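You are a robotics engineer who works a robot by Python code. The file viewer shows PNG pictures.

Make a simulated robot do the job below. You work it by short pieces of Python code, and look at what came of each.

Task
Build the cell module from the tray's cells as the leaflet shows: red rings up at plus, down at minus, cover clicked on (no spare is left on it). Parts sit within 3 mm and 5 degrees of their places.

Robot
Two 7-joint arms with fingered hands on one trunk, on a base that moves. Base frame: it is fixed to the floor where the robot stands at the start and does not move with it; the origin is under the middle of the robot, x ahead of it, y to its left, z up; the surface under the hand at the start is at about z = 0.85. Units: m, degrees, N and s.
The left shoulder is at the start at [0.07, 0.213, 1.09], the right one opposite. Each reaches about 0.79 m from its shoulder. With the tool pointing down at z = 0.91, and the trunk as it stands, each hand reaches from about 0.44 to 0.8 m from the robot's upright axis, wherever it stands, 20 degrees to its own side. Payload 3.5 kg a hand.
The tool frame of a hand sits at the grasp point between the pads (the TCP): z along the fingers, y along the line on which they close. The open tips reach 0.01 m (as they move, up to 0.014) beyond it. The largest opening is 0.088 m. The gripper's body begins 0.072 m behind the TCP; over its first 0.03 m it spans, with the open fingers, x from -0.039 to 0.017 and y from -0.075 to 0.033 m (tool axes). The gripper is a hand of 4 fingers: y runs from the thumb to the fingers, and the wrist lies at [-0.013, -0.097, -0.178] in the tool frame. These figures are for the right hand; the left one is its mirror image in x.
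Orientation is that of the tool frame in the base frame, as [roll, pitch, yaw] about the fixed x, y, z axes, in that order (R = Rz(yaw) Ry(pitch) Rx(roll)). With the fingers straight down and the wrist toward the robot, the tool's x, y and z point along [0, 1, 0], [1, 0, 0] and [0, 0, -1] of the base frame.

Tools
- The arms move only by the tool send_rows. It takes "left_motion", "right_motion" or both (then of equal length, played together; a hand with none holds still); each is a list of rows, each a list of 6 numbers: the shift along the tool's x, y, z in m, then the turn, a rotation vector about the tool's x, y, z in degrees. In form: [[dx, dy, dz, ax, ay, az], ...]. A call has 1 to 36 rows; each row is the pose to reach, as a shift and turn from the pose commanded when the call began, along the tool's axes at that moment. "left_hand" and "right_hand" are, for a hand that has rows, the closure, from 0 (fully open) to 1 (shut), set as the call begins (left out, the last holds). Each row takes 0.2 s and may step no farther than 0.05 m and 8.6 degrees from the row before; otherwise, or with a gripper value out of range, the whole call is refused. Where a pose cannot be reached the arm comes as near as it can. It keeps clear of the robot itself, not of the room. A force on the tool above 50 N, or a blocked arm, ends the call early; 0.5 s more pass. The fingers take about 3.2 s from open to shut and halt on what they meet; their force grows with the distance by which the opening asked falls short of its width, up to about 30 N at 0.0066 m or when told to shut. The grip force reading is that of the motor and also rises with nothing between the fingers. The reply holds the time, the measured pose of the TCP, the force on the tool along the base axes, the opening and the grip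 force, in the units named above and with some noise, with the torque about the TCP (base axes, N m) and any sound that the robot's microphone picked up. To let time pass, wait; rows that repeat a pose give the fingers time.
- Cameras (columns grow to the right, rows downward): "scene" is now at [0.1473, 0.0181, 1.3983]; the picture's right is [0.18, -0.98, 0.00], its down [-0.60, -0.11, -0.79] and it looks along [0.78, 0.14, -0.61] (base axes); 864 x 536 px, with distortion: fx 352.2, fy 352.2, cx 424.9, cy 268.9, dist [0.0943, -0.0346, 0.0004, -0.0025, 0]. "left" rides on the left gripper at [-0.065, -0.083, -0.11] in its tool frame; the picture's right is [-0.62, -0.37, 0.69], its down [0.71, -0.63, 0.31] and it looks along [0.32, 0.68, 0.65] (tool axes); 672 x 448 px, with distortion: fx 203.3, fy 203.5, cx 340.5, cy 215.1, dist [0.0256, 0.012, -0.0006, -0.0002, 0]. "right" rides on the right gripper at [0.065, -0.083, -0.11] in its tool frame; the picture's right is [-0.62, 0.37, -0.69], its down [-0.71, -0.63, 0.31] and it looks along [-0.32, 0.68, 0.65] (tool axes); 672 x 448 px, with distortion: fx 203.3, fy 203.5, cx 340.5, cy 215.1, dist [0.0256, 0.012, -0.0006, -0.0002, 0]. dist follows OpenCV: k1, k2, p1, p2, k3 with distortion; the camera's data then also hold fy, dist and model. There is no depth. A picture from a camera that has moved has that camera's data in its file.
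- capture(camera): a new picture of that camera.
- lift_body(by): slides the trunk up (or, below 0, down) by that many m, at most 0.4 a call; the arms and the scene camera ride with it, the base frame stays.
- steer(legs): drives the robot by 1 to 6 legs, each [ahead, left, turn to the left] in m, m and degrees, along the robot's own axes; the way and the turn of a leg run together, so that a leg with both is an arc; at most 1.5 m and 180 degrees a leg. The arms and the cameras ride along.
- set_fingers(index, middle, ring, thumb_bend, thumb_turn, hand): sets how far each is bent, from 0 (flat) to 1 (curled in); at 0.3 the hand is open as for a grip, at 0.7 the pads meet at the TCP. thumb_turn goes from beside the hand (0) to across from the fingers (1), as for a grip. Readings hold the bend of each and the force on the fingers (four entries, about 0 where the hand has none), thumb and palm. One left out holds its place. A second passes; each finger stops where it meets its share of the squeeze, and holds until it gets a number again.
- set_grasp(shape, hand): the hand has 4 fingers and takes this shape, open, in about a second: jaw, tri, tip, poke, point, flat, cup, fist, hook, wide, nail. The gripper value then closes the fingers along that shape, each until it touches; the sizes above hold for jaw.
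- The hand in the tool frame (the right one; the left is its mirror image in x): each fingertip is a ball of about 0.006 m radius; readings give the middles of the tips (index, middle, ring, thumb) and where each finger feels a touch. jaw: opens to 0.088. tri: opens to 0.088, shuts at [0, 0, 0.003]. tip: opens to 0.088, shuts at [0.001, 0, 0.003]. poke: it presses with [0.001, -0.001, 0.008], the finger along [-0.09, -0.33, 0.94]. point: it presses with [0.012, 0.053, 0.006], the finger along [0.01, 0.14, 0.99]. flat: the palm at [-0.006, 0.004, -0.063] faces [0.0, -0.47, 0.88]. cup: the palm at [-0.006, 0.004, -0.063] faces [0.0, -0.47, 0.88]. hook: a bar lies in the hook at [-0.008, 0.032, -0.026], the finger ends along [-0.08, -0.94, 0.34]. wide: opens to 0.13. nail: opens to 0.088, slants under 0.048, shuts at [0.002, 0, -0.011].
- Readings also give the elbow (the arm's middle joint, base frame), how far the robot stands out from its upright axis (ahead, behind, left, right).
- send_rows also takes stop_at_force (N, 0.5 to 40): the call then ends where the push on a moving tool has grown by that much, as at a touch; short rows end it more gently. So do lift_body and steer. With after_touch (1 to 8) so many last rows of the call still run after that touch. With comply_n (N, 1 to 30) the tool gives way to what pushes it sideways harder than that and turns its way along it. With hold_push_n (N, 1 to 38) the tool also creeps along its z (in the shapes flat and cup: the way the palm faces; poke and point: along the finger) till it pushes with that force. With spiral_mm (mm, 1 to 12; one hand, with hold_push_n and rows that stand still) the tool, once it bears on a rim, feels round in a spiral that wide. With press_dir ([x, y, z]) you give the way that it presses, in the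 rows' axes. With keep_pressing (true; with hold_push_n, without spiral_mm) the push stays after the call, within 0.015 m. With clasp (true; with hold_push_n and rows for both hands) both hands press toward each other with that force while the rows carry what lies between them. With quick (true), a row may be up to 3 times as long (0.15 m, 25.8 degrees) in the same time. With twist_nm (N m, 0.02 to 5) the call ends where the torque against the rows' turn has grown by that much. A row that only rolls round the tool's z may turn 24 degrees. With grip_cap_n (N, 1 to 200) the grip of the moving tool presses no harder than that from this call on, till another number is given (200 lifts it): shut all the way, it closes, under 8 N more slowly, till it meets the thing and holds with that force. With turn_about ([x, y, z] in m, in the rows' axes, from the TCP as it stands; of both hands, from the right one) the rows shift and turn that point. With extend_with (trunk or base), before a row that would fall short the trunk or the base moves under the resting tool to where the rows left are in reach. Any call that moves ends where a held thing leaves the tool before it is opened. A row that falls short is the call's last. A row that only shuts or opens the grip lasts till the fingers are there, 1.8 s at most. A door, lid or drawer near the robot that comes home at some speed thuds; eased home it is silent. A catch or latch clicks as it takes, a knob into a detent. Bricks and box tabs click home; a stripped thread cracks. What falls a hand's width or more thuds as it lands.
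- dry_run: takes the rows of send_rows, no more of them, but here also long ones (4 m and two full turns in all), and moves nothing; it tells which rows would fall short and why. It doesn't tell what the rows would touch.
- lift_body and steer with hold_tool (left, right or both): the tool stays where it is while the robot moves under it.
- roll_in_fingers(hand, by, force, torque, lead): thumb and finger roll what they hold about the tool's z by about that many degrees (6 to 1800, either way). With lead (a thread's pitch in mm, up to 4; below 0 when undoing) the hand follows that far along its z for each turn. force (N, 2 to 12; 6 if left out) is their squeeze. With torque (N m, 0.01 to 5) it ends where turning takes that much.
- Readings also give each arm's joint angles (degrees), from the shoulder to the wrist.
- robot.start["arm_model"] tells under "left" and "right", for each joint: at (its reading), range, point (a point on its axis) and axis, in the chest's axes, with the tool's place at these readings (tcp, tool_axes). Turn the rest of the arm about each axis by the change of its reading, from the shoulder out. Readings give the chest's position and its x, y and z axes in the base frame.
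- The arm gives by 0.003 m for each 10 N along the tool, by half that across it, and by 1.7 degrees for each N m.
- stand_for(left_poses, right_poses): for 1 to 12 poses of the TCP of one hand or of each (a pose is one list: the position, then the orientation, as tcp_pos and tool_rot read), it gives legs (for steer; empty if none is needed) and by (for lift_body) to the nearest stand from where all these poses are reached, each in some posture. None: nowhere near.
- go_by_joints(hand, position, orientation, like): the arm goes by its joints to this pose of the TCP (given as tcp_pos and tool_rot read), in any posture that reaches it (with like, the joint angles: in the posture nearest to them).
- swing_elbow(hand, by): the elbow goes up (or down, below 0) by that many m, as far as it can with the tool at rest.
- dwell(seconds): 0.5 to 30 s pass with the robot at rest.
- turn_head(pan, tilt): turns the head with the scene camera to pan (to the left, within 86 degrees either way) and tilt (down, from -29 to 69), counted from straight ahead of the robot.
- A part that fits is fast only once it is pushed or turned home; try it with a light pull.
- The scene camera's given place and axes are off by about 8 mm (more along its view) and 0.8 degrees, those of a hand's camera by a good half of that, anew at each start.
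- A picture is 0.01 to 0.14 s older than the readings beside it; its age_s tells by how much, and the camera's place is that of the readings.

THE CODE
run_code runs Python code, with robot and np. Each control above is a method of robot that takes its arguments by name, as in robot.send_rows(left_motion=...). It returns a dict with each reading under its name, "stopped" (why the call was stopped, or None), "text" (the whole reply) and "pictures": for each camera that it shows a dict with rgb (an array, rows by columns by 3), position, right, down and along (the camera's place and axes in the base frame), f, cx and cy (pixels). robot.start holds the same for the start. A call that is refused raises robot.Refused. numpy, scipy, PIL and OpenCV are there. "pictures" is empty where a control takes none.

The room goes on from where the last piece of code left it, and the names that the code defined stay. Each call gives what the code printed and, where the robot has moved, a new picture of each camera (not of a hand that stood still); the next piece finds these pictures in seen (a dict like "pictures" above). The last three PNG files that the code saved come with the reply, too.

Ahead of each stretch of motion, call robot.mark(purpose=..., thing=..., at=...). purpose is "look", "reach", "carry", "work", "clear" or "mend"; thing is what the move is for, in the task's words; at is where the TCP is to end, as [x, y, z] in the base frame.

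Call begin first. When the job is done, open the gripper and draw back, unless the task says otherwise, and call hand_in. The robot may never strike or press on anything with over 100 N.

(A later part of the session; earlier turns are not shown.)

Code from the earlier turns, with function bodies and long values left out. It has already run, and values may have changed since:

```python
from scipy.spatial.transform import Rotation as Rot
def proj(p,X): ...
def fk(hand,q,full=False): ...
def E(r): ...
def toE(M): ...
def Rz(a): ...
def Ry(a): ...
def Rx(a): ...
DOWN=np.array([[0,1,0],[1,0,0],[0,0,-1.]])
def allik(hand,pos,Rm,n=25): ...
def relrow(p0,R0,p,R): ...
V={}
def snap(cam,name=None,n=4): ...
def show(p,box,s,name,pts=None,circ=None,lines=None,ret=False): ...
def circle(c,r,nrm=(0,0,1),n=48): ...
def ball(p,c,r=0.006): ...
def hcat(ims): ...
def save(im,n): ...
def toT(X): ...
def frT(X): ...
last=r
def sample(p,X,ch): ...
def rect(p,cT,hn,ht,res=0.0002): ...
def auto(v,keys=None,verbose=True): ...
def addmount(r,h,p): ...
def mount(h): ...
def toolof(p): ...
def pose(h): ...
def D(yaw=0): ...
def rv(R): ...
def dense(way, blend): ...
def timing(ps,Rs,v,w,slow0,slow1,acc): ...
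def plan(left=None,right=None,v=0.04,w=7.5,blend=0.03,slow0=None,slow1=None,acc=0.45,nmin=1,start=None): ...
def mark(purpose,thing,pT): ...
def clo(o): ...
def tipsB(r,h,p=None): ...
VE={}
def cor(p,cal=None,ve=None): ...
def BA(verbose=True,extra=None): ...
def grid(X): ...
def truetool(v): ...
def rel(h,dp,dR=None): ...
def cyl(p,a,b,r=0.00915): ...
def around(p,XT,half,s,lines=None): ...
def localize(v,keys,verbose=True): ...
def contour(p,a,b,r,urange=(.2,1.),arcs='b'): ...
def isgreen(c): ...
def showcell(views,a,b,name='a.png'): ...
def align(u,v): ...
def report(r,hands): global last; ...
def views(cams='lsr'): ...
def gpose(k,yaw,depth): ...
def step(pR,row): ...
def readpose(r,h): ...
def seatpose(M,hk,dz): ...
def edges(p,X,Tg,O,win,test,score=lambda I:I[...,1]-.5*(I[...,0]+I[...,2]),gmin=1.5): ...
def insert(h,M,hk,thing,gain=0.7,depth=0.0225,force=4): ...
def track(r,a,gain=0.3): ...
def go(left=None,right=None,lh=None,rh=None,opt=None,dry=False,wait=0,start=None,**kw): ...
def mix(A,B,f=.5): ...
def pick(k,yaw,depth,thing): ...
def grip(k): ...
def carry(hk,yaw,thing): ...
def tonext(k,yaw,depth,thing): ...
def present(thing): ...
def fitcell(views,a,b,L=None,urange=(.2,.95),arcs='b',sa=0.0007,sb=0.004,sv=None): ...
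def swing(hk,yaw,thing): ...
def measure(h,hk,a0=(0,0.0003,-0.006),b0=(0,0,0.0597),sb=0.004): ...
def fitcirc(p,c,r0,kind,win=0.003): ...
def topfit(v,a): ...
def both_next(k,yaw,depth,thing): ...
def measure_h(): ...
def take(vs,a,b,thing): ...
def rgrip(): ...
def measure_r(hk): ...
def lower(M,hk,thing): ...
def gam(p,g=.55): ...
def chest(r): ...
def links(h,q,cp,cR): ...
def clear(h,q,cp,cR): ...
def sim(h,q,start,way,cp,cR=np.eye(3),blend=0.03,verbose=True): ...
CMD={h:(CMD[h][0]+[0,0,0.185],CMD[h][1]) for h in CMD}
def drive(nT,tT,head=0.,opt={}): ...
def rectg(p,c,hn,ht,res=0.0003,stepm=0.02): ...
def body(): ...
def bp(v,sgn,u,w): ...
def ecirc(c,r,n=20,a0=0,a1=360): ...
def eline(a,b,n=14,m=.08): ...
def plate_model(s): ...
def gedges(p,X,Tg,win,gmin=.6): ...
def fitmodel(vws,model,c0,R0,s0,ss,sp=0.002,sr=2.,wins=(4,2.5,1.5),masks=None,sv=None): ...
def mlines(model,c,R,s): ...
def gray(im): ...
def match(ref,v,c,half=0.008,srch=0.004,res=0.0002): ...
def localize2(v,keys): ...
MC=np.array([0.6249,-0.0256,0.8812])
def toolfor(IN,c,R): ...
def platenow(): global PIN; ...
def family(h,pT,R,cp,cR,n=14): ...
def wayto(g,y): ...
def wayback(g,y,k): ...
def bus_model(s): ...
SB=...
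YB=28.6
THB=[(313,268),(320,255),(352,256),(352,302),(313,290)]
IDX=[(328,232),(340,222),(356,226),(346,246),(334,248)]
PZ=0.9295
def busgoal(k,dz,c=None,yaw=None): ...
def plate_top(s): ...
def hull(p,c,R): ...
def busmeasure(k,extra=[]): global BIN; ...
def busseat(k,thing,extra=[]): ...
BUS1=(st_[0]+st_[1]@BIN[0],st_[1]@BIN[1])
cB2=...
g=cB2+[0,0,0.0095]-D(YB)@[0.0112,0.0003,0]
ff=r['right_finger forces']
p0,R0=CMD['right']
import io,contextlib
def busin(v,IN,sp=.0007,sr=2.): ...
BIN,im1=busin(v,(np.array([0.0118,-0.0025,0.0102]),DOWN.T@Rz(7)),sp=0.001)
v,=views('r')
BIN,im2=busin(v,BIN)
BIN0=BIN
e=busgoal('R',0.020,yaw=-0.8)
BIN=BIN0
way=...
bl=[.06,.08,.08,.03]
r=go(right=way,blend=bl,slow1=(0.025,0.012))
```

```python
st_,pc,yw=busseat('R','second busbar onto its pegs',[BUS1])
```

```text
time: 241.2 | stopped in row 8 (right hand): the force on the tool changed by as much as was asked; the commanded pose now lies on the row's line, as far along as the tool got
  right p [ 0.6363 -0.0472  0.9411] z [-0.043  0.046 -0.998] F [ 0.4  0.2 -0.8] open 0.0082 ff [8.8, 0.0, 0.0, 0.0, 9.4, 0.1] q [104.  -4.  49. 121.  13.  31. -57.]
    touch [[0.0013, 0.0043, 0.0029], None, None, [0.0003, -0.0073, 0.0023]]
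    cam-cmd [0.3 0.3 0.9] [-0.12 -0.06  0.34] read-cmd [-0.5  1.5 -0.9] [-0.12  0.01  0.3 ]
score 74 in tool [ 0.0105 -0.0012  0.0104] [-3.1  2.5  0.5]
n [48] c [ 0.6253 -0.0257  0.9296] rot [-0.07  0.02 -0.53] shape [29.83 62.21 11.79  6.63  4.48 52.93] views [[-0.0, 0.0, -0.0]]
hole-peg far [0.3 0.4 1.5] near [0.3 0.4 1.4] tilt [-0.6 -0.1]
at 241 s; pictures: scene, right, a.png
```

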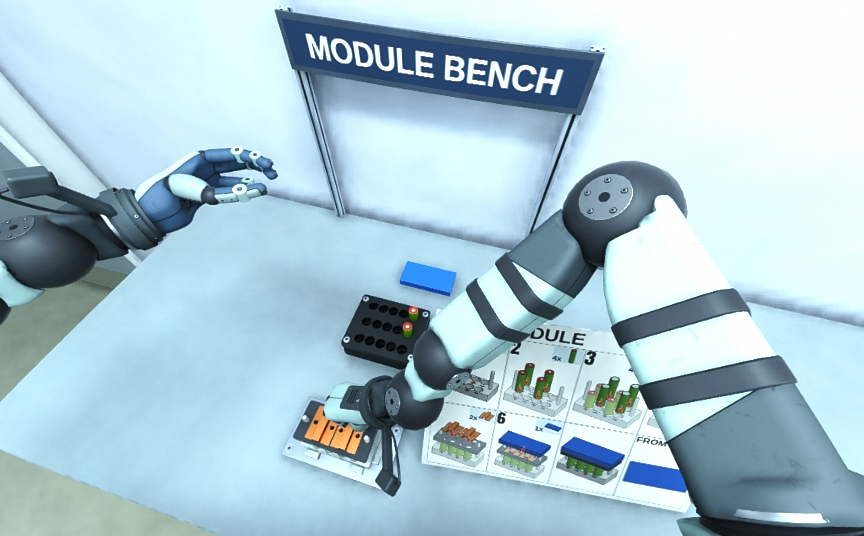

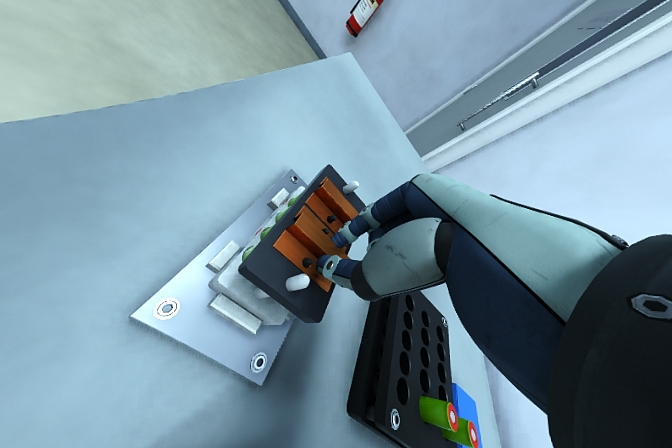

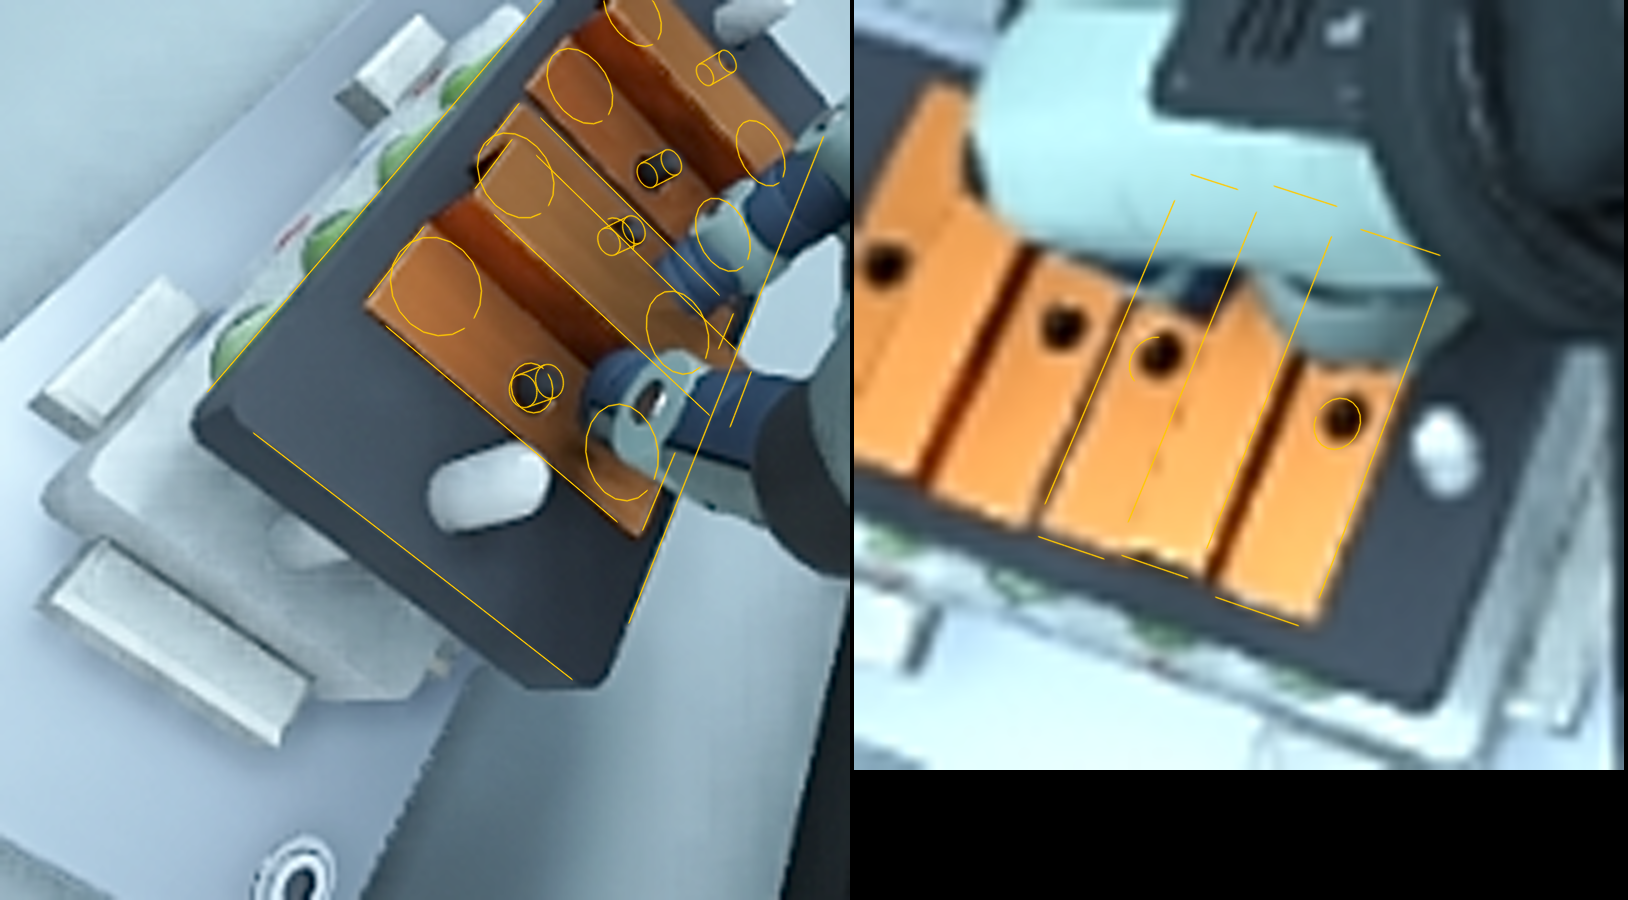

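```python
COV=np.array([0.998,-0.0708,0.872]); gC=COV+[0,0,-0.005]
p0,R0=CMD['right']; cp,cR=body()
q=sim('right',last['right_joint angles'],CMD['right'],[(p0+[0.003,0,0.08],R0),(np.array([0.82,-0.04,1.07]),D(55)),(gC+[0,0,.1],D(0)),(gC,D(0))],cp,cR,blend=.05)
for x in family('right',gC,D(0),cp,cR,4): print(x)
ql=sim('left',last['left_joint angles'],CMD['left'],[(gC+[-0.01,0.01,.13],D(0)),(gC,D(0))],cp,cR,blend=.05)
wl=np.array([0.87,0.0,1.06])
ql2=sim('left',ql,(gC,D(0)),[(gC+[0,0,.1],D(0)),(wl,D(10))],cp,cR,blend=.05)
RP2=np.array([0.80,-0.33,1.22])
qr=sim('right',last['right_joint angles'],CMD['right'],[(p0+[0.003,0,0.08],R0),(np.array([0.70,-0.1,1.19]),D(85)),(RP2,Rz(25)@Rx(50)@DOWN)],cp,cR,blend=.05)
for u in np.linspace(0,1,6):
    c_=cp+(np.array([0.215,-0.085,cp[2]])-cp)*u; R_u=Rz(16.7*(1-u)); print(u,clear('left',ql2,c_,R_u),clear('right',qr,c_,R_u),c_+R_u@fk('left',ql2)[0],c_+R_u@fk('right',qr)[0])
T,A=fk('left',ql2); sim('left',ql2,(c_+T,A),[(MC+[0,0,.13],D(0)),(MC+[0,0,.063],D(0))],c_,np.eye(3));
```

```text
right q [ 82. -18.  38.  37.  47.   5.  -2.] err 0.0000 worst (np.float64(0.007), 'fore', array([ 0.998, -0.071,  0.867])) end 0.007 margin (5, 2) elbow [ 0.755 -0.245  1.216]
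(np.float64(0.002), 'fore', [86.0, -23.0, 18.0, 43.0, 38.0, -5.0, 16.0], [0.75, -0.23, 1.23])
(np.float64(0.005), 'fore', [84.0, -19.0, 31.0, 39.0, 45.0, 1.0, 4.0], [0.75, -0.24, 1.22])
(np.float64(0.009), 'fore', [80.0, -15.0, 49.0, 35.0, 50.0, 13.0, -12.0], [0.76, -0.25, 1.21])
(np.float64(0.008), 'fore', [75.0, -10.0, 70.0, 34.0, 51.0, 28.0, -29.0], [0.77, -0.27, 1.19])
left q [ 79.  -0.  62.  50.  32.  14. -53.] err 0.0000 worst (np.float64(0.083), 'fore', array([ 0.998, -0.071,  0.867])) end 0.083 margin (21, 4) elbow [0.686 0.041 1.207]
left q [107.  30.  74. 109.  66.  24. -20.] err 0.0000 worst (np.float64(0.051), 'cam', array([ 0.91 , -0.022,  1.031])) end 0.063 margin (18, 5) elbow [0.617 0.176 1.345]
right q [153.  99.  59. 138.  55. -23. -20.] err 0.0000 worst (np.float64(0.059), 'flange', array([ 0.636, -0.047,  0.94 ])) end 0.092 margin (2, 4) elbow [ 0.614 -0.707  1.248]
0.0 (np.float64(0.06409948478535388), 'cam') (np.float64(0.09253328714799636), 'fing') [0.8706 0.0002 1.0615] [ 0.8    -0.3301  1.2205]
0.2 (np.float64(0.06803949696202156), 'cam') (np.float64(0.08395939940181782), 'fing') [0.8467 0.0033 1.0615] [ 0.757  -0.3224  1.2205]
0.4 (np.float64(0.08030736958581307), 'cam') (np.float64(0.09160729351532942), 'fing') [0.8211 0.0057 1.0615] [ 0.7127 -0.3142  1.2205]
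0.6000000000000001 (np.float64(0.09945440626162169), 'cam') (np.float64(0.11412909139756175), 'fing') [0.7939 0.0074 1.0615] [ 0.667  -0.3056  1.2205]
0.8 (np.float64(0.12375481947313766), 'cam') (np.float64(0.14674640289000004), 'fing') [0.765  0.0086 1.0615] [ 0.6201 -0.2965  1.2205]
1.0 (np.float64(0.13351410191238008), 'palm') (np.float64(0.18562657740928043), 'fing') [0.7343 0.0094 1.0615] [ 0.5719 -0.2868  1.2205]
left q [ 95.  12.  63. 122.  78.  44.  22.] err 0.0000 worst (np.float64(0.122), 'fing', array([ 0.625, -0.026,  0.96 ])) end 0.122 margin (2, 5) elbow [0.576 0.165 1.289]
at 241 s; pictures: none, as the robot has not moved
```

```python
RP2=np.array([0.86,-0.29,1.195]); RR2=Rz(35)@Rx(35)@DOWN
wr=[(p0+[0.003,0,0.08],R0),(np.array([0.72,-0.12,1.19]),D(80)),(RP2,RR2)]
wl_=[(gC+[-0.015,0.02,.14],D(0)),(gC+[0,0,0.032],D(0))]
qr=sim('right',last['right_joint angles'],CMD['right'],wr,cp,cR,blend=.05)
for u in np.linspace(0,1,6):
    c_=cp+(np.array([0.2,-0.085,cp[2]])-cp)*u; R_u=Rz(16.7*(1-u)); print(u,clear('right',qr,c_,R_u))
go(left=wl_,right=wr,wait=2,blend=0.05,slow0={'right':(0.015,0.01)},dry=True)
```

```text
right q [147.  72.  47. 124.  39. -20. -32.] err 0.0000 worst (np.float64(0.059), 'flange', array([ 0.636, -0.047,  0.94 ])) end 0.069 margin (11, 4) elbow [ 0.679 -0.665  1.359]
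0.0 (np.float64(0.06978744178450623), 'thumb')
0.2 (np.float64(0.07250737198662635), 'thumb')
0.4 (np.float64(0.06528413930602878), 'fing')
0.6000000000000001 (np.float64(0.06612059201920437), 'fing')
0.8 (np.float64(0.08897084389816645), 'fing')
1.0 (np.float64(0.12532463946618516), 'fing')
20 rows: every row is in reach
left fingertips at the last pose, as now bent (base frame): [[1.005, 0.158, 0.896], [1.002, 0.171, 0.895], [0.977, 0.18, 0.946], [0.971, 0.158, 0.897]]
right fingertips at the last pose, as now bent (base frame): [[0.907, -0.077, 1.192], [0.927, -0.109, 1.23], [0.938, -0.12, 1.227], [0.895, -0.092, 1.192]]
at 241 s; pictures: scene
```

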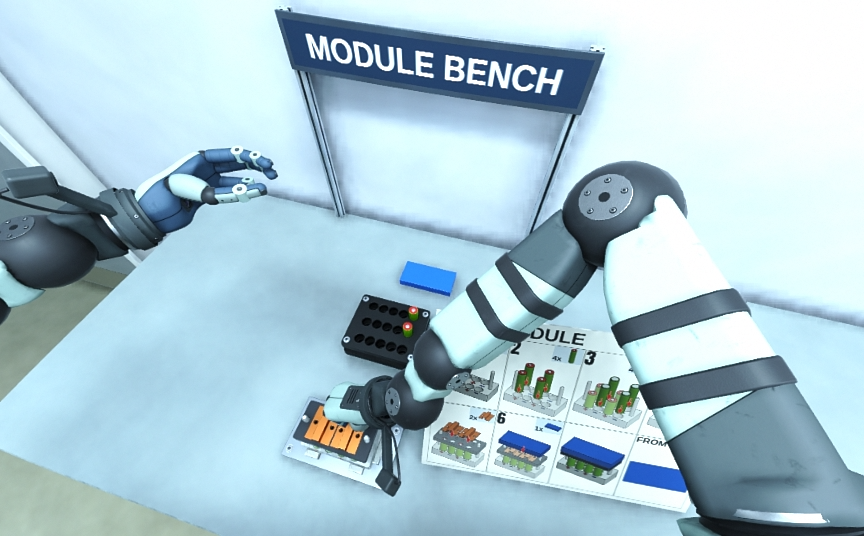

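```python
mark('reach','cover',wl_[-1][0])
r=go(left=wl_,right=wr,lh=clo(0.073),rh=clo(0.0195),wait=2,blend=0.05,slow0={'right':(0.015,0.01)},slow1={'left':(0.03,0.015)})
vs=views('lsr'); VC=vs
def cover_model(s):
    hw,hl,th=s
    return [eline([hw,-hl,0],[hw,hl,0],30,.03),eline([-hw,-hl,0],[-hw,hl,0],30,.03),eline([-hw,-hl,0],[hw,-hl,0]),eline([-hw,hl,0],[hw,hl,0]),eline([-hw,-hl,-th],[-hw,hl,-th],30,.03),eline([-hw,-hl,0],[-hw,-hl,-th],6,.2),eline([-hw,hl,0],[-hw,hl,-th],6,.2)]
SC0=[.0297,.0617,.0195]
save(hcat([show(cor(vs[0]),(300,150,500,370),4,'',ret=True,lines=mlines(cover_model,COV,np.eye(3),SC0)),rectg(cor(vs[1]),[MC[0],MC[1],PZ],.05,.075,0.0002)]),'a.png')
```

```text
time: 247.6
  left p [ 0.9965 -0.0705  0.8999] z [ 0.001  0.001 -1.   ] F [-0.5 -0.7 -0.5] open 0.072 ff [0.0, 0.0, 0.0, 0.1, 0.0, 0.0] q [ 84.   3.  65.  58.  36.  16. -51.]
  right p [ 0.8598 -0.29    1.1944] z [-0.33   0.473 -0.817] F [ 0.3 -0.4  0.5] open 0.0201 ff [0.0, 0.0, 0.1, 0.0, 0.0, 0.1] q [149.  72.  46. 125.  39. -20. -31.]
    cam-cmd [-1.5  0.3  0.9] [ 0.08 -0.07  0.09] read-cmd [ 0.4 -0.6 -0.2] [ 0.2 -0.2  0.1]
    cam-cmd [-0.2 -0.  -0.6] [0.25 0.04 0.07] read-cmd [-1.8 -1.8 -0.2] [0.21 0.05 0.14]
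at 248 s; pictures: scene, right, left, a.png
```

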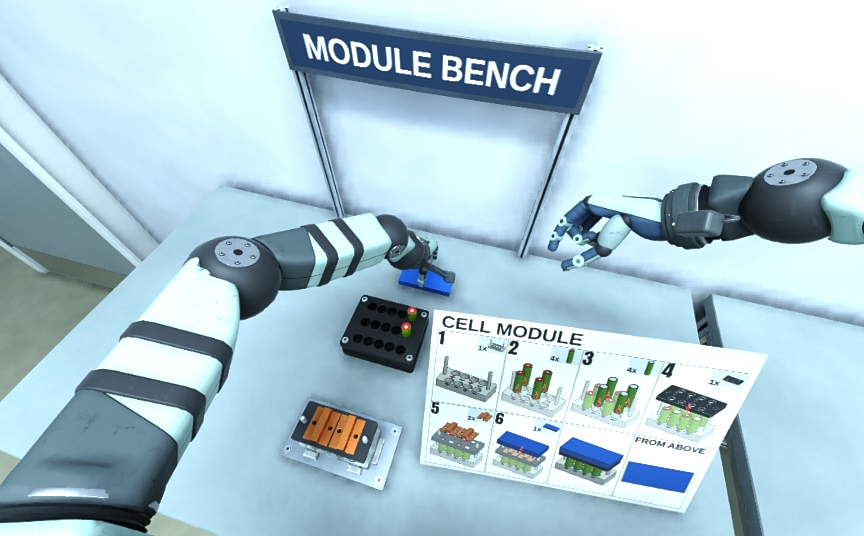

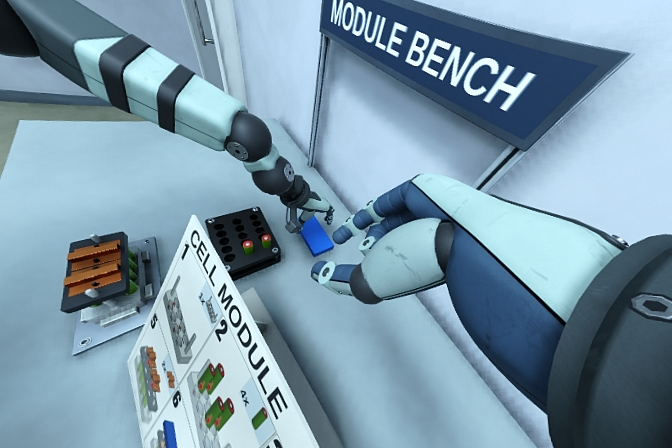

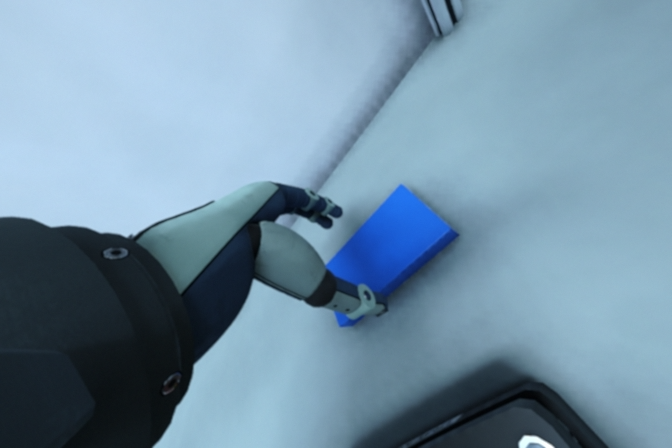

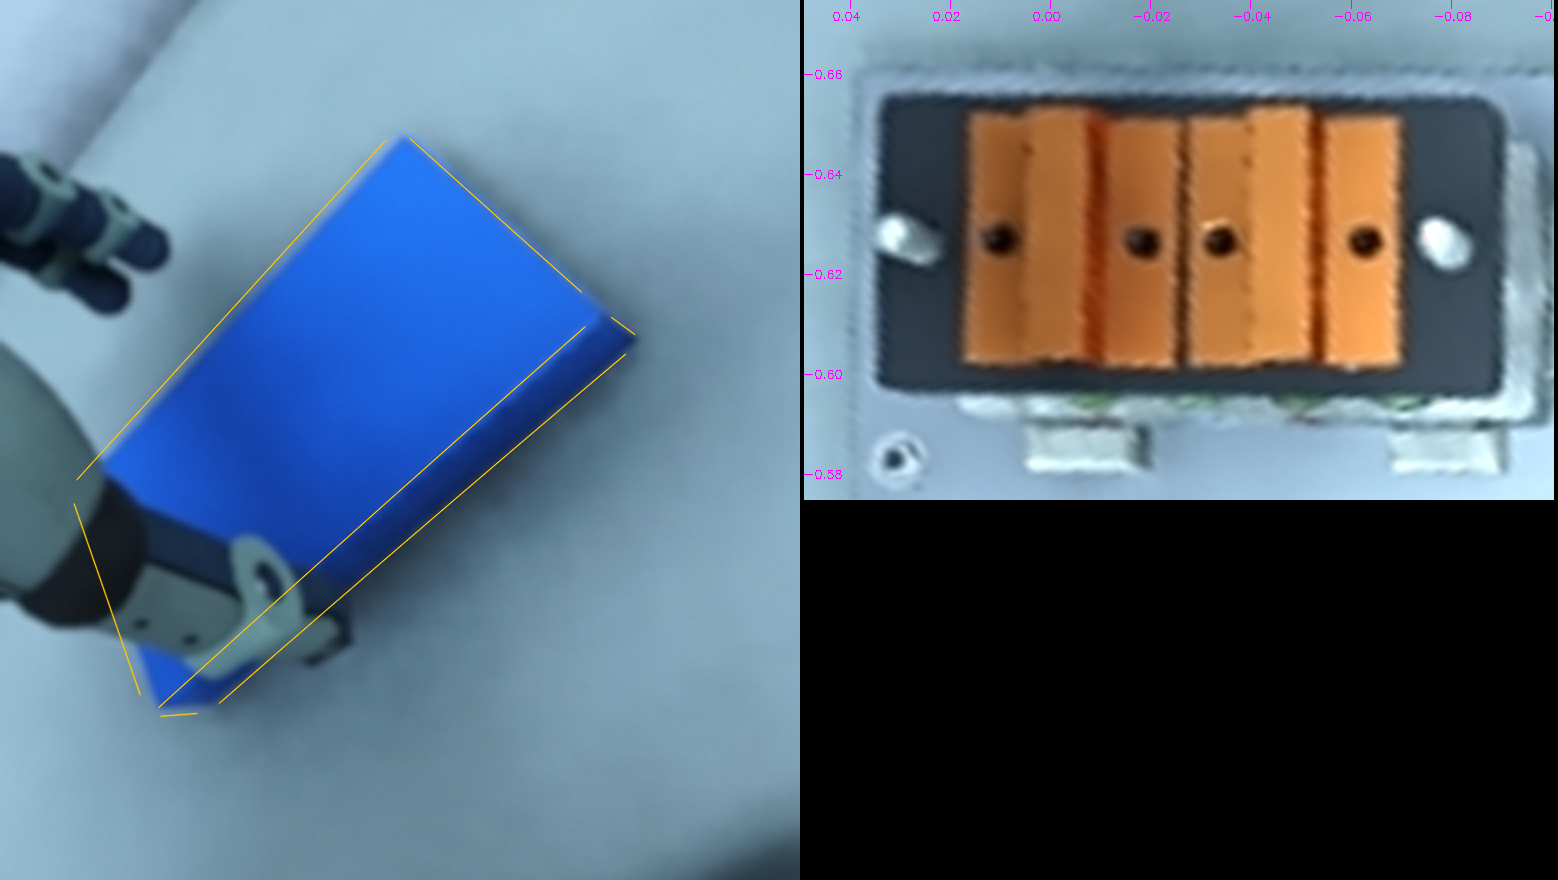

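```python
LTH=[(255,225),(300,232),(328,262),(338,277),(358,283),(372,286),(390,300),(390,320),(365,320),(350,322),(335,312),(300,305),(250,285)]
for v in ['r35','s35']: VE[v]=VE.get(v,np.zeros(6))
cC,RC,SC=fitmodel(['r35','s35','r44',VC[0]],cover_model,COV,np.eye(3),SC0,0.001,sr=np.array([.1,.1,1]),wins=(3,2,1.5),sv=[.0007,.0003,.001,.001],masks={VC[0]:[LTH]})
pp,Rl_=truetool(VC[0]); Rg=RC@DOWN; Rg=D(rv(RC)[2]); g=cC+[0,0,-0.006]
mark('reach','cover',g)
r=go(left=[(g+[0,0,0.02],Rg),(g,Rg)],start={'left':mix(CMD['left'],(pp,Rl_),.6)},v=0.01,blend=0.005,acc=0.7); print(g)
assert max(r['left_finger forces'])<1
r=robot.send_rows(left_motion=[[0]*6],left_hand=1,grip_cap_n=18); report(r,['left']); print(r['left_fingertips'])
VG2,=views('l')
LTH=[(255,225),(300,232),(328,260),(338,272),(356,277),(368,280),(384,292),(384,314),(362,316),(348,318),(333,310),(300,305),(250,285)]; LFI=[(300,190),(322,190),(345,208),(345,222),(336,236),(318,232),(300,220)]
c,R,_=fitmodel([VG2],cover_model,cC,RC,SC,1e-5,sp=np.array([.002,.002,.0008]),sr=np.array([.2,.2,1.5]),sv=[1e-5],masks={VG2:[LTH,LFI]})
pp,Rl_=truetool(VG2); CIN=(Rl_.T@(c-pp),Rl_.T@R); print('in tool',CIN[0],rv(DOWN@CIN[1]))
show(cor(VG2),(280,150,470,350),5,'a.png',lines=mlines(cover_model,c,R,SC))
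```

```text
n [130, 130, 130, 97] c [ 1.0004 -0.0704  0.868 ] rot [-0.   -0.04 -0.31] shape [29.74 61.8  16.88] views [[-0.9, -0.7, -0.2], [0.1, 0.1, -0.0], [-0.4, 0.4, 0.9], [0.9, 0.1, 0.9]]
time: 249.1
  left p [ 1.001  -0.0704  0.8604] z [-0.  0. -1.] F [0.7 0.5 0.1] open 0.072 ff [0.1, 0.1, 0.0, 0.1, 0.0, 0.1] q [ 79.  -0.  62.  49.  31.  14. -54.]
    cam-cmd [ 0.4  0.3 -0.7] [ 0.05 -0.01 -0.07] read-cmd [ 1.6  0.1 -0.4] [ 0.13 -0.02 -0.06]
[ 1.0004 -0.0704  0.862 ]
time: 250.6
  left p [ 1.0011 -0.0702  0.8606] z [ 0.     0.001 -1.   ] F [0.1 0.3 0. ] open 0.0523 ff [8.4, 8.8, 0.0, 0.1, 16.8, 0.1] q [ 79.  -0.  62.  50.  31.  14. -54.]
    touch [[-0.0069, 0.0302, 0.0029], [0.0077, 0.0299, 0.0025], None, [0.0001, -0.0291, 0.0026]]
[[-0.0072, 0.0345, 0.0028], [0.0084, 0.0341, 0.0027], [0.0204, -0.006, -0.0501], [0.0005, -0.0326, 0.0026]]
n [86] c [ 1.0014 -0.0713  0.8663] rot [-0.14  0.02 -0.21] shape [29.74 61.8  16.88] views [[-0.0, 0.0, 0.0]]
in tool [-0.0011  0.0003 -0.0056] [-0.1738  0.0498  0.1923]
at 251 s; pictures: scene, left, a.png
```

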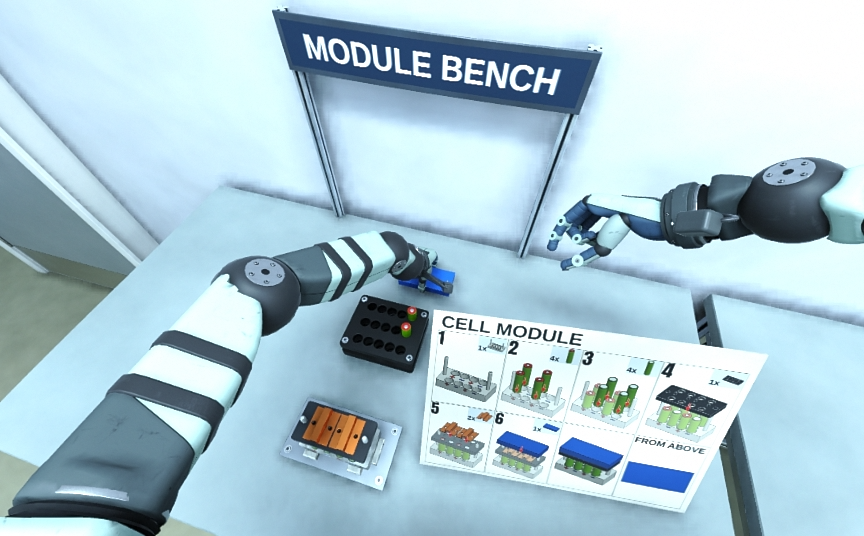

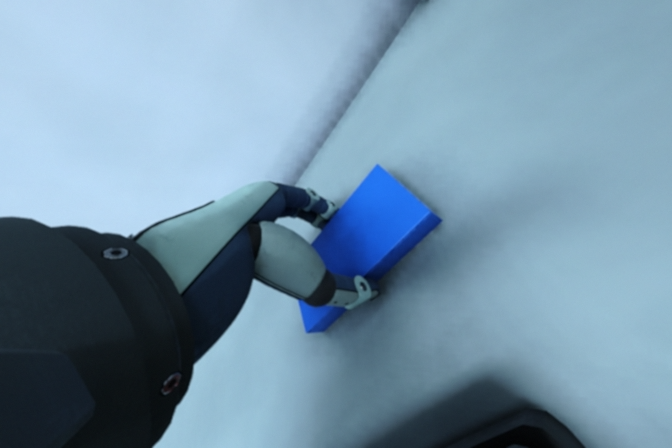

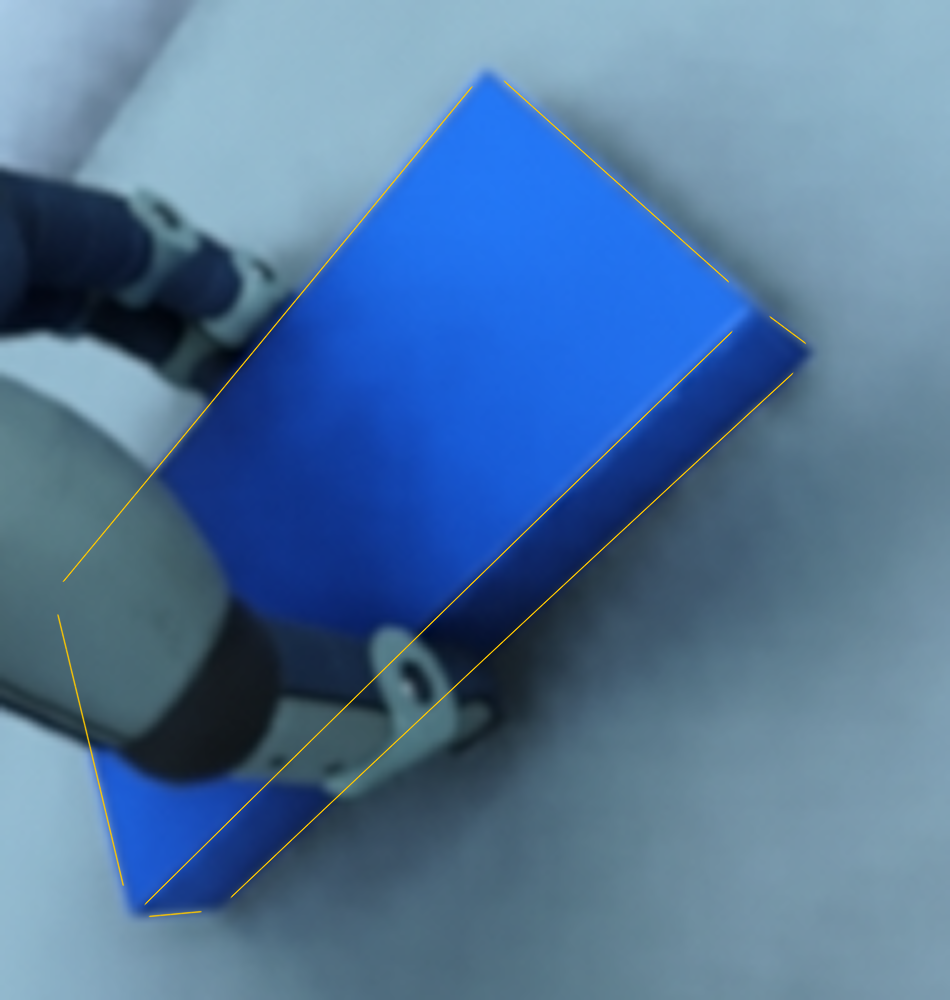

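```python
p0,R0=CMD['left']; wl=np.array([0.88,-0.01,1.05])
mark('carry','cover to the module',wl)
r=go(left=[(p0+[0,0,.13],R0),(wl,D(10))],blend=.05,v=0.03,slow0=(0.015,0.008))
ql2=r['left_joint angles']; T,A=fk('left',ql2)
for n0,t0 in [(0.2,-0.085),(0.18,-0.12),(0.2,-0.15),(0.15,-0.08)]:
    c_=np.array([n0,t0,1.274]); print(n0,t0,c_+T,c_+fk('right',r['right_joint angles'])[0]); sim('left',ql2,(c_+T,A),[(MC+[0,0,.13],D(0)),(MC+[0,0,.055],D(0))],c_,np.eye(3))
```

```text
time: 253.6
  left p [ 0.8793 -0.0092  1.0491] z [-0.004 -0.001 -1.   ] F [ 0.2 -0.1  0. ] open 0.0505 ff [8.4, 9.4, 0.0, 0.1, 17.9, 0.1] q [104.  28.  76. 107.  67.  26. -21.]
    touch [[-0.0066, 0.0299, 0.0026], [0.007, 0.0299, 0.0027], None, [-0.0002, -0.0296, 0.0007]]
    cam-cmd [-0.7  0.8 -0.9] [-0.07  0.22 -0.08] read-cmd [ 0.5  1.2 -0.7] [-0.   0.  -0.1]
0.2 -0.085 [ 0.7243 -0.0019  1.0519] [ 0.6217 -0.2645  1.1968]
left q [ 92.  15.  65. 118.  76.  45.  15.] err 0.0000 worst (np.float64(0.122), 'fing', array([ 0.625, -0.026,  0.96 ])) end 0.123 margin (2, 5) elbow [0.559 0.178 1.273]
0.18 -0.12 [ 0.7043 -0.0369  1.0519] [ 0.6017 -0.2995  1.1968]
left q [ 91.  25.  66. 117.  69.  46.   1.] err 0.0000 worst (np.float64(0.095), 'fing', array([ 0.704, -0.037,  1.052])) end 0.123 margin (7, 5) elbow [0.526 0.193 1.27 ]
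0.2 -0.15 [ 0.7243 -0.0669  1.0519] [ 0.6217 -0.3295  1.1968]
left q [ 91.  32.  65. 124.  69.  49.   0.] err 0.0000 worst (np.float64(0.062), 'palm', array([ 0.724, -0.067,  1.052])) end 0.123 margin (6, 5) elbow [0.533 0.194 1.269]
0.15 -0.08 [0.6743 0.0031 1.0519] [ 0.5717 -0.2595  1.1968]
left q [ 91.  17.  68. 107.  67.  42.  -2.] err 0.0000 worst (np.float64(0.122), 'fing', array([ 0.625, -0.026,  0.96 ])) end 0.123 margin (9, 5) elbow [0.507 0.195 1.269]
at 254 s; pictures: scene, left
```

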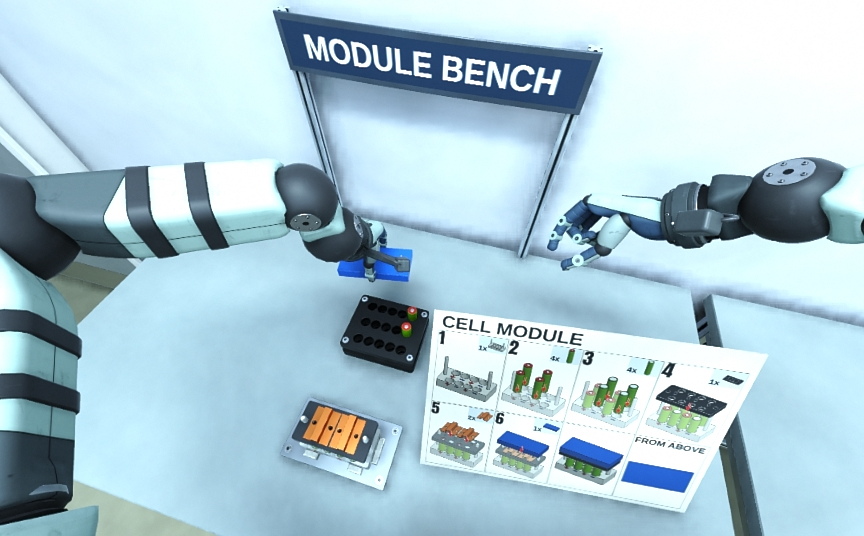

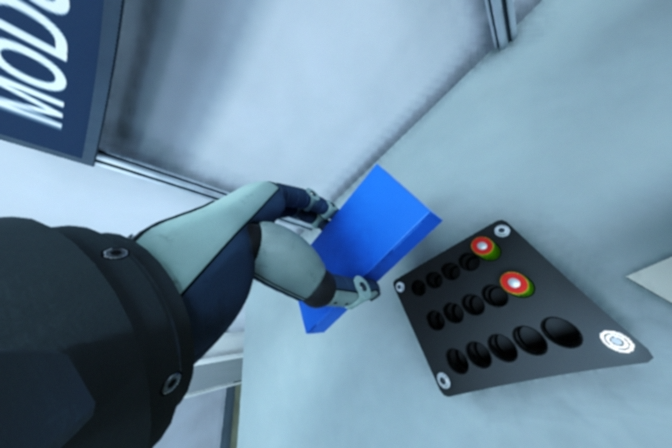

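```python
cp,cR=body()
print([(round(clear('left',ql2,cp+(np.array([0.15,-0.10,cp[2]])-cp)*u,Rz(16.7*(1-u)))[0],3),round(clear('right',last['right_joint angles'],cp+(np.array([0.15,-0.10,cp[2]])-cp)*u,Rz(16.7*(1-u)))[0],3)) for u in np.linspace(0,1,9)])
mark('carry','cover to the module',[0.674,-0.017,1.05])
r=drive(0.15,-0.10,0.); print(body()[0])
v,=views('l'); pp,Rl_=truetool(v)
c,R,_=fitmodel([v],cover_model,pp+Rl_@CIN[0],Rl_@CIN[1],SC,1e-5,sp=.0005,sr=1.,sv=[1e-5],masks={v:[LTH,LFI]}); CIN=(Rl_.T@(c-pp),Rl_.T@R); print('in tool',CIN[0],rv(DOWN@CIN[1]))
w=toolfor(CIN,[MC[0],MC[1],0.967],Rz(-0.7))
mark('carry','cover onto the posts',w[0])
r=go(left=[(w[0]+[0,0,0.04],w[1]),w],v=0.025,blend=0.025,slow1=(0.015,0.008))
vs=views('lsr'); VD=vs
for v in vs: localize2(v,[])
pp,Rl_=truetool(vs[0])
c,R,_=fitmodel([vs[0]],cover_model,pp+Rl_@CIN[0],Rl_@CIN[1],SC,1e-5,sp=.0005,sr=1.,sv=[1e-5],wins=(3,2,1.5),masks={vs[0]:[LTH,LFI]}); CIN=(Rl_.T@(c-pp),Rl_.T@R); print('in tool',CIN[0],rv(DOWN@CIN[1]))
def boxl(c,R,hw,hl,th):
    P_=np.array([[hw,hl],[hw,-hl],[-hw,-hl],[-hw,hl],[hw,hl]]); out=[]
    for z in (0,-th):
        out.append(frT(c+np.vstack([np.linspace(np.r_[P_[i],z],np.r_[P_[i+1],z],8) for i in range(4)])@R.T))
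    return out
PC0=np.array([0.6251,-0.0256,PZ])
def showcov(vs,c,R):
    L_=boxl(c,R,*SC)+boxl(PC0,Rz(-.8),.0298,.062,.0117)
    save(hcat([show(cor(vs[0]),(285,150,485,365),4,'',ret=True,lines=L_),around(cor(vs[1]),c,42,6,L_),around(cor(vs[2]),c,42,6,L_)]),'a.png')
showcov(vs,c,R)
```

```text
[(np.float64(0.053), np.float64(0.07)), (np.float64(0.05), np.float64(0.072)), (np.float64(0.056), np.float64(0.072)), (np.float64(0.069), np.float64(0.064)), (np.float64(0.088), np.float64(0.07)), (np.float64(0.11), np.float64(0.087)), (np.float64(0.112), np.float64(0.112)), (np.float64(0.118), np.float64(0.142)), (np.float64(0.118), np.float64(0.174))]
time: 256.2
  left p [ 0.6829 -0.0115  1.0505] z [ 0.003  0.003 -1.   ] F [ 0.2 -0.4 -0.8] open 0.0504 ff [8.3, 9.5, 0.0, 0.0, 17.9, 0.0] q [104.  28.  76. 107.  67.  26. -21.]
    touch [[-0.0074, 0.0303, 0.0031], [0.0065, 0.0294, 0.0025], None, [0.0, -0.0287, 0.0021]]
  right p [ 0.5796 -0.2744  1.1955] z [-0.179  0.547 -0.818] F [-0.5 -0.6  0.7] open 0.0201 ff [0.0, 0.0, 0.1, 0.1, 0.1, 0.1] q [149.  72.  46. 125.  39. -20. -31.]
base [ 0.1527 -0.0962  0.    ] -0.20000000000000107
[ 0.1555 -0.0956  1.2753]
n [84] c [ 0.6827 -0.0131  1.0566] rot [-0.13  0.14 -6.73] shape [29.75 61.8  16.88] views [[0.0, 0.0, -0.0]]
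in tool [-0.0016 -0.0001 -0.0061] [-0.3194  0.2834  0.226 ]
time: 258.0
  left p [ 0.6261 -0.0254  0.9595] z [ 0.003  0.006 -1.   ] F [-0.5 -0.6 -0.2] open 0.0504 ff [8.4, 9.5, 0.0, 0.0, 17.9, 0.1] q [100.  19.  62. 114.  66.  39.   3.]
    touch [[-0.0072, 0.0307, 0.0028], [0.007, 0.0301, 0.0037], None, [0.0001, -0.0288, 0.0017]]
    cam-cmd [ 1.1 -1.4 -1.4] [0.01 0.1  0.04] read-cmd [ 1.3 -0.5 -0. ] [-0.12 -0.02  0.03]
l61 ['scr_fr'] res [0.03] [-0.4  0.2 -0.1] [0.06 0.1  0.01]
s61 ['scr_fr'] res [0.07] [-0.1 -0.  -0. ] [-0.02  0.05 -0.01]
r61 no features
n [78] c [ 0.6245 -0.0278  0.9668] rot [-0.66  0.69 -1.1 ] shape [29.75 61.8  16.88] views [[0.0, 0.0, -0.0]]
in tool [-0.0027 -0.0009 -0.0074] [-1.0465  0.7658 -0.2179]
at 258 s; pictures: scene, right, left, a.png
```

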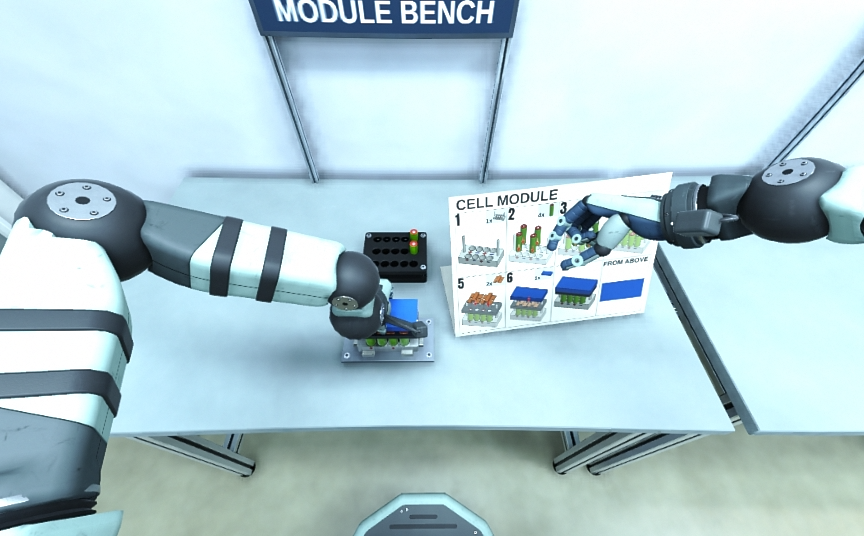

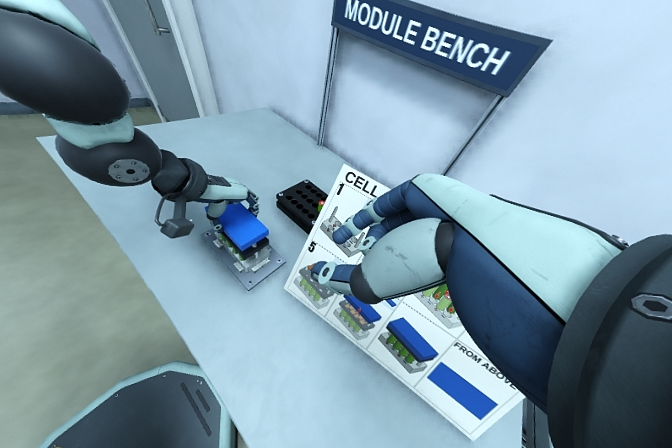

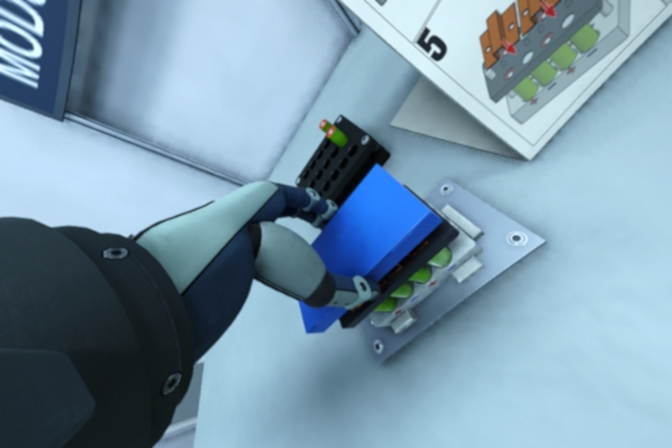

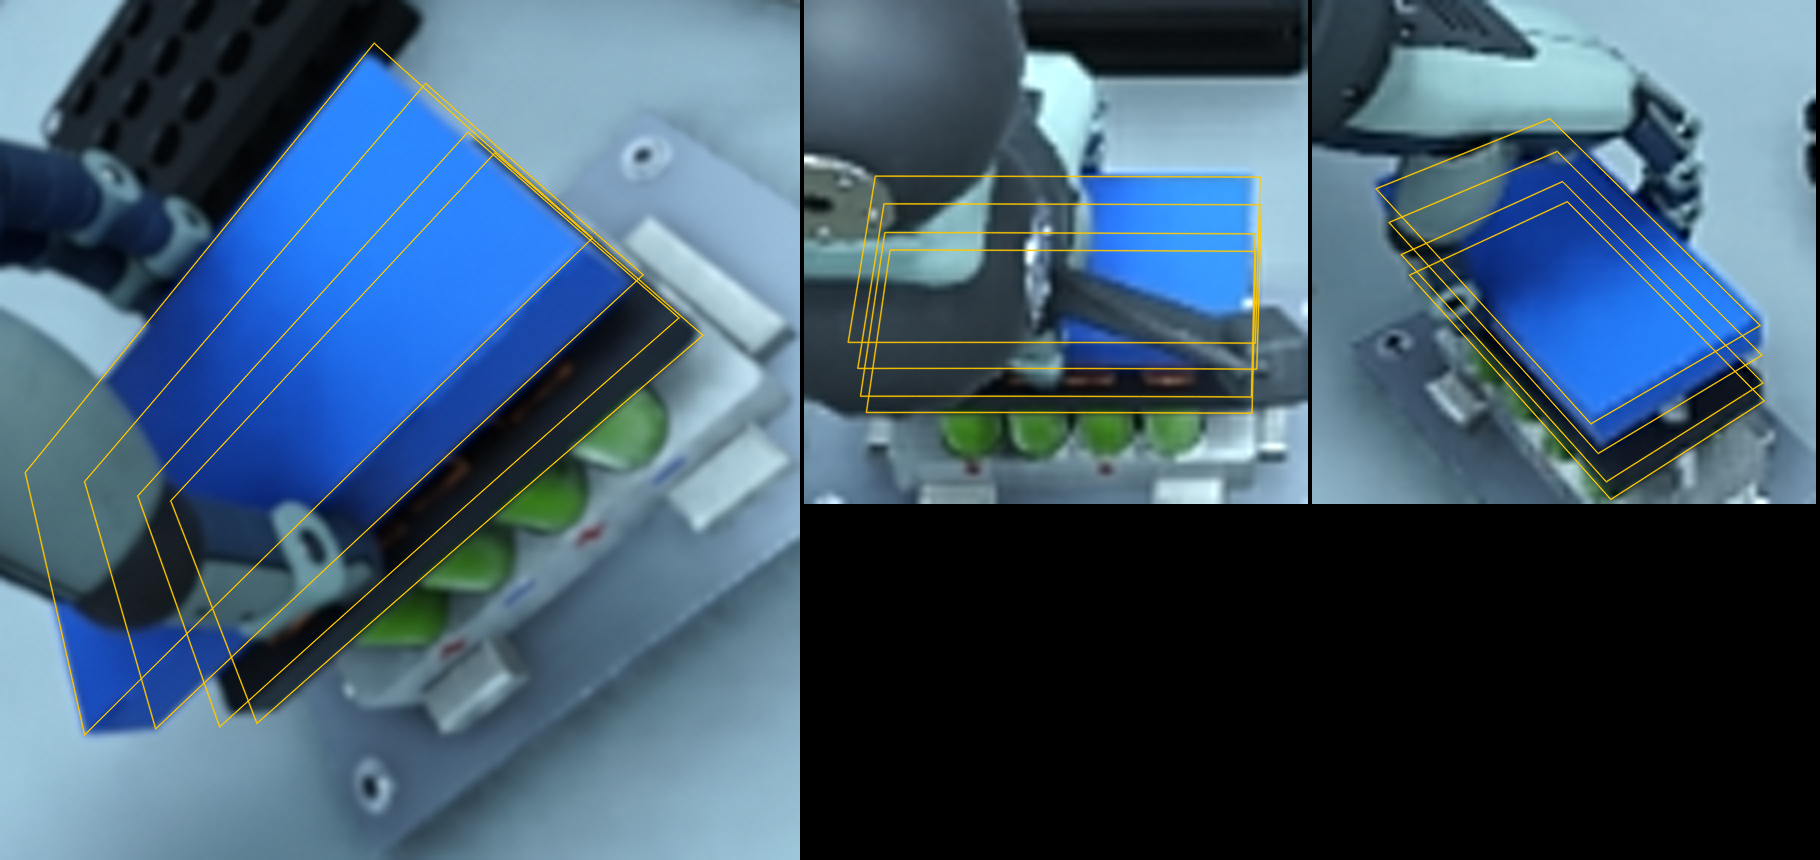

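```python
CIN=(np.array([-0.0014,0.0001,-0.0059]), DOWN.T@Rot.from_rotvec(np.radians([-.25,.15,.2])).as_matrix())
VE2=views('lsr')
print(VE2)
for v in VE2:
    print(v, V[v]['rgb'].shape)
from PIL import Image
Image.fromarray(V[VE2[0]]['rgb']).resize((1344,896),Image.LANCZOS).save('l.png')
Image.fromarray(V[VE2[1]]['rgb']).resize((1728,1072),Image.LANCZOS).save('s.png')
Image.fromarray(V[VE2[2]]['rgb']).resize((1344,896),Image.LANCZOS).save('r.png')
```

```text
['l62', 's62', 'r62']
l62 (448, 672, 3)
s62 (536, 864, 3)
r62 (448, 672, 3)
at 258 s; pictures: l.png, s.png, r.png
```

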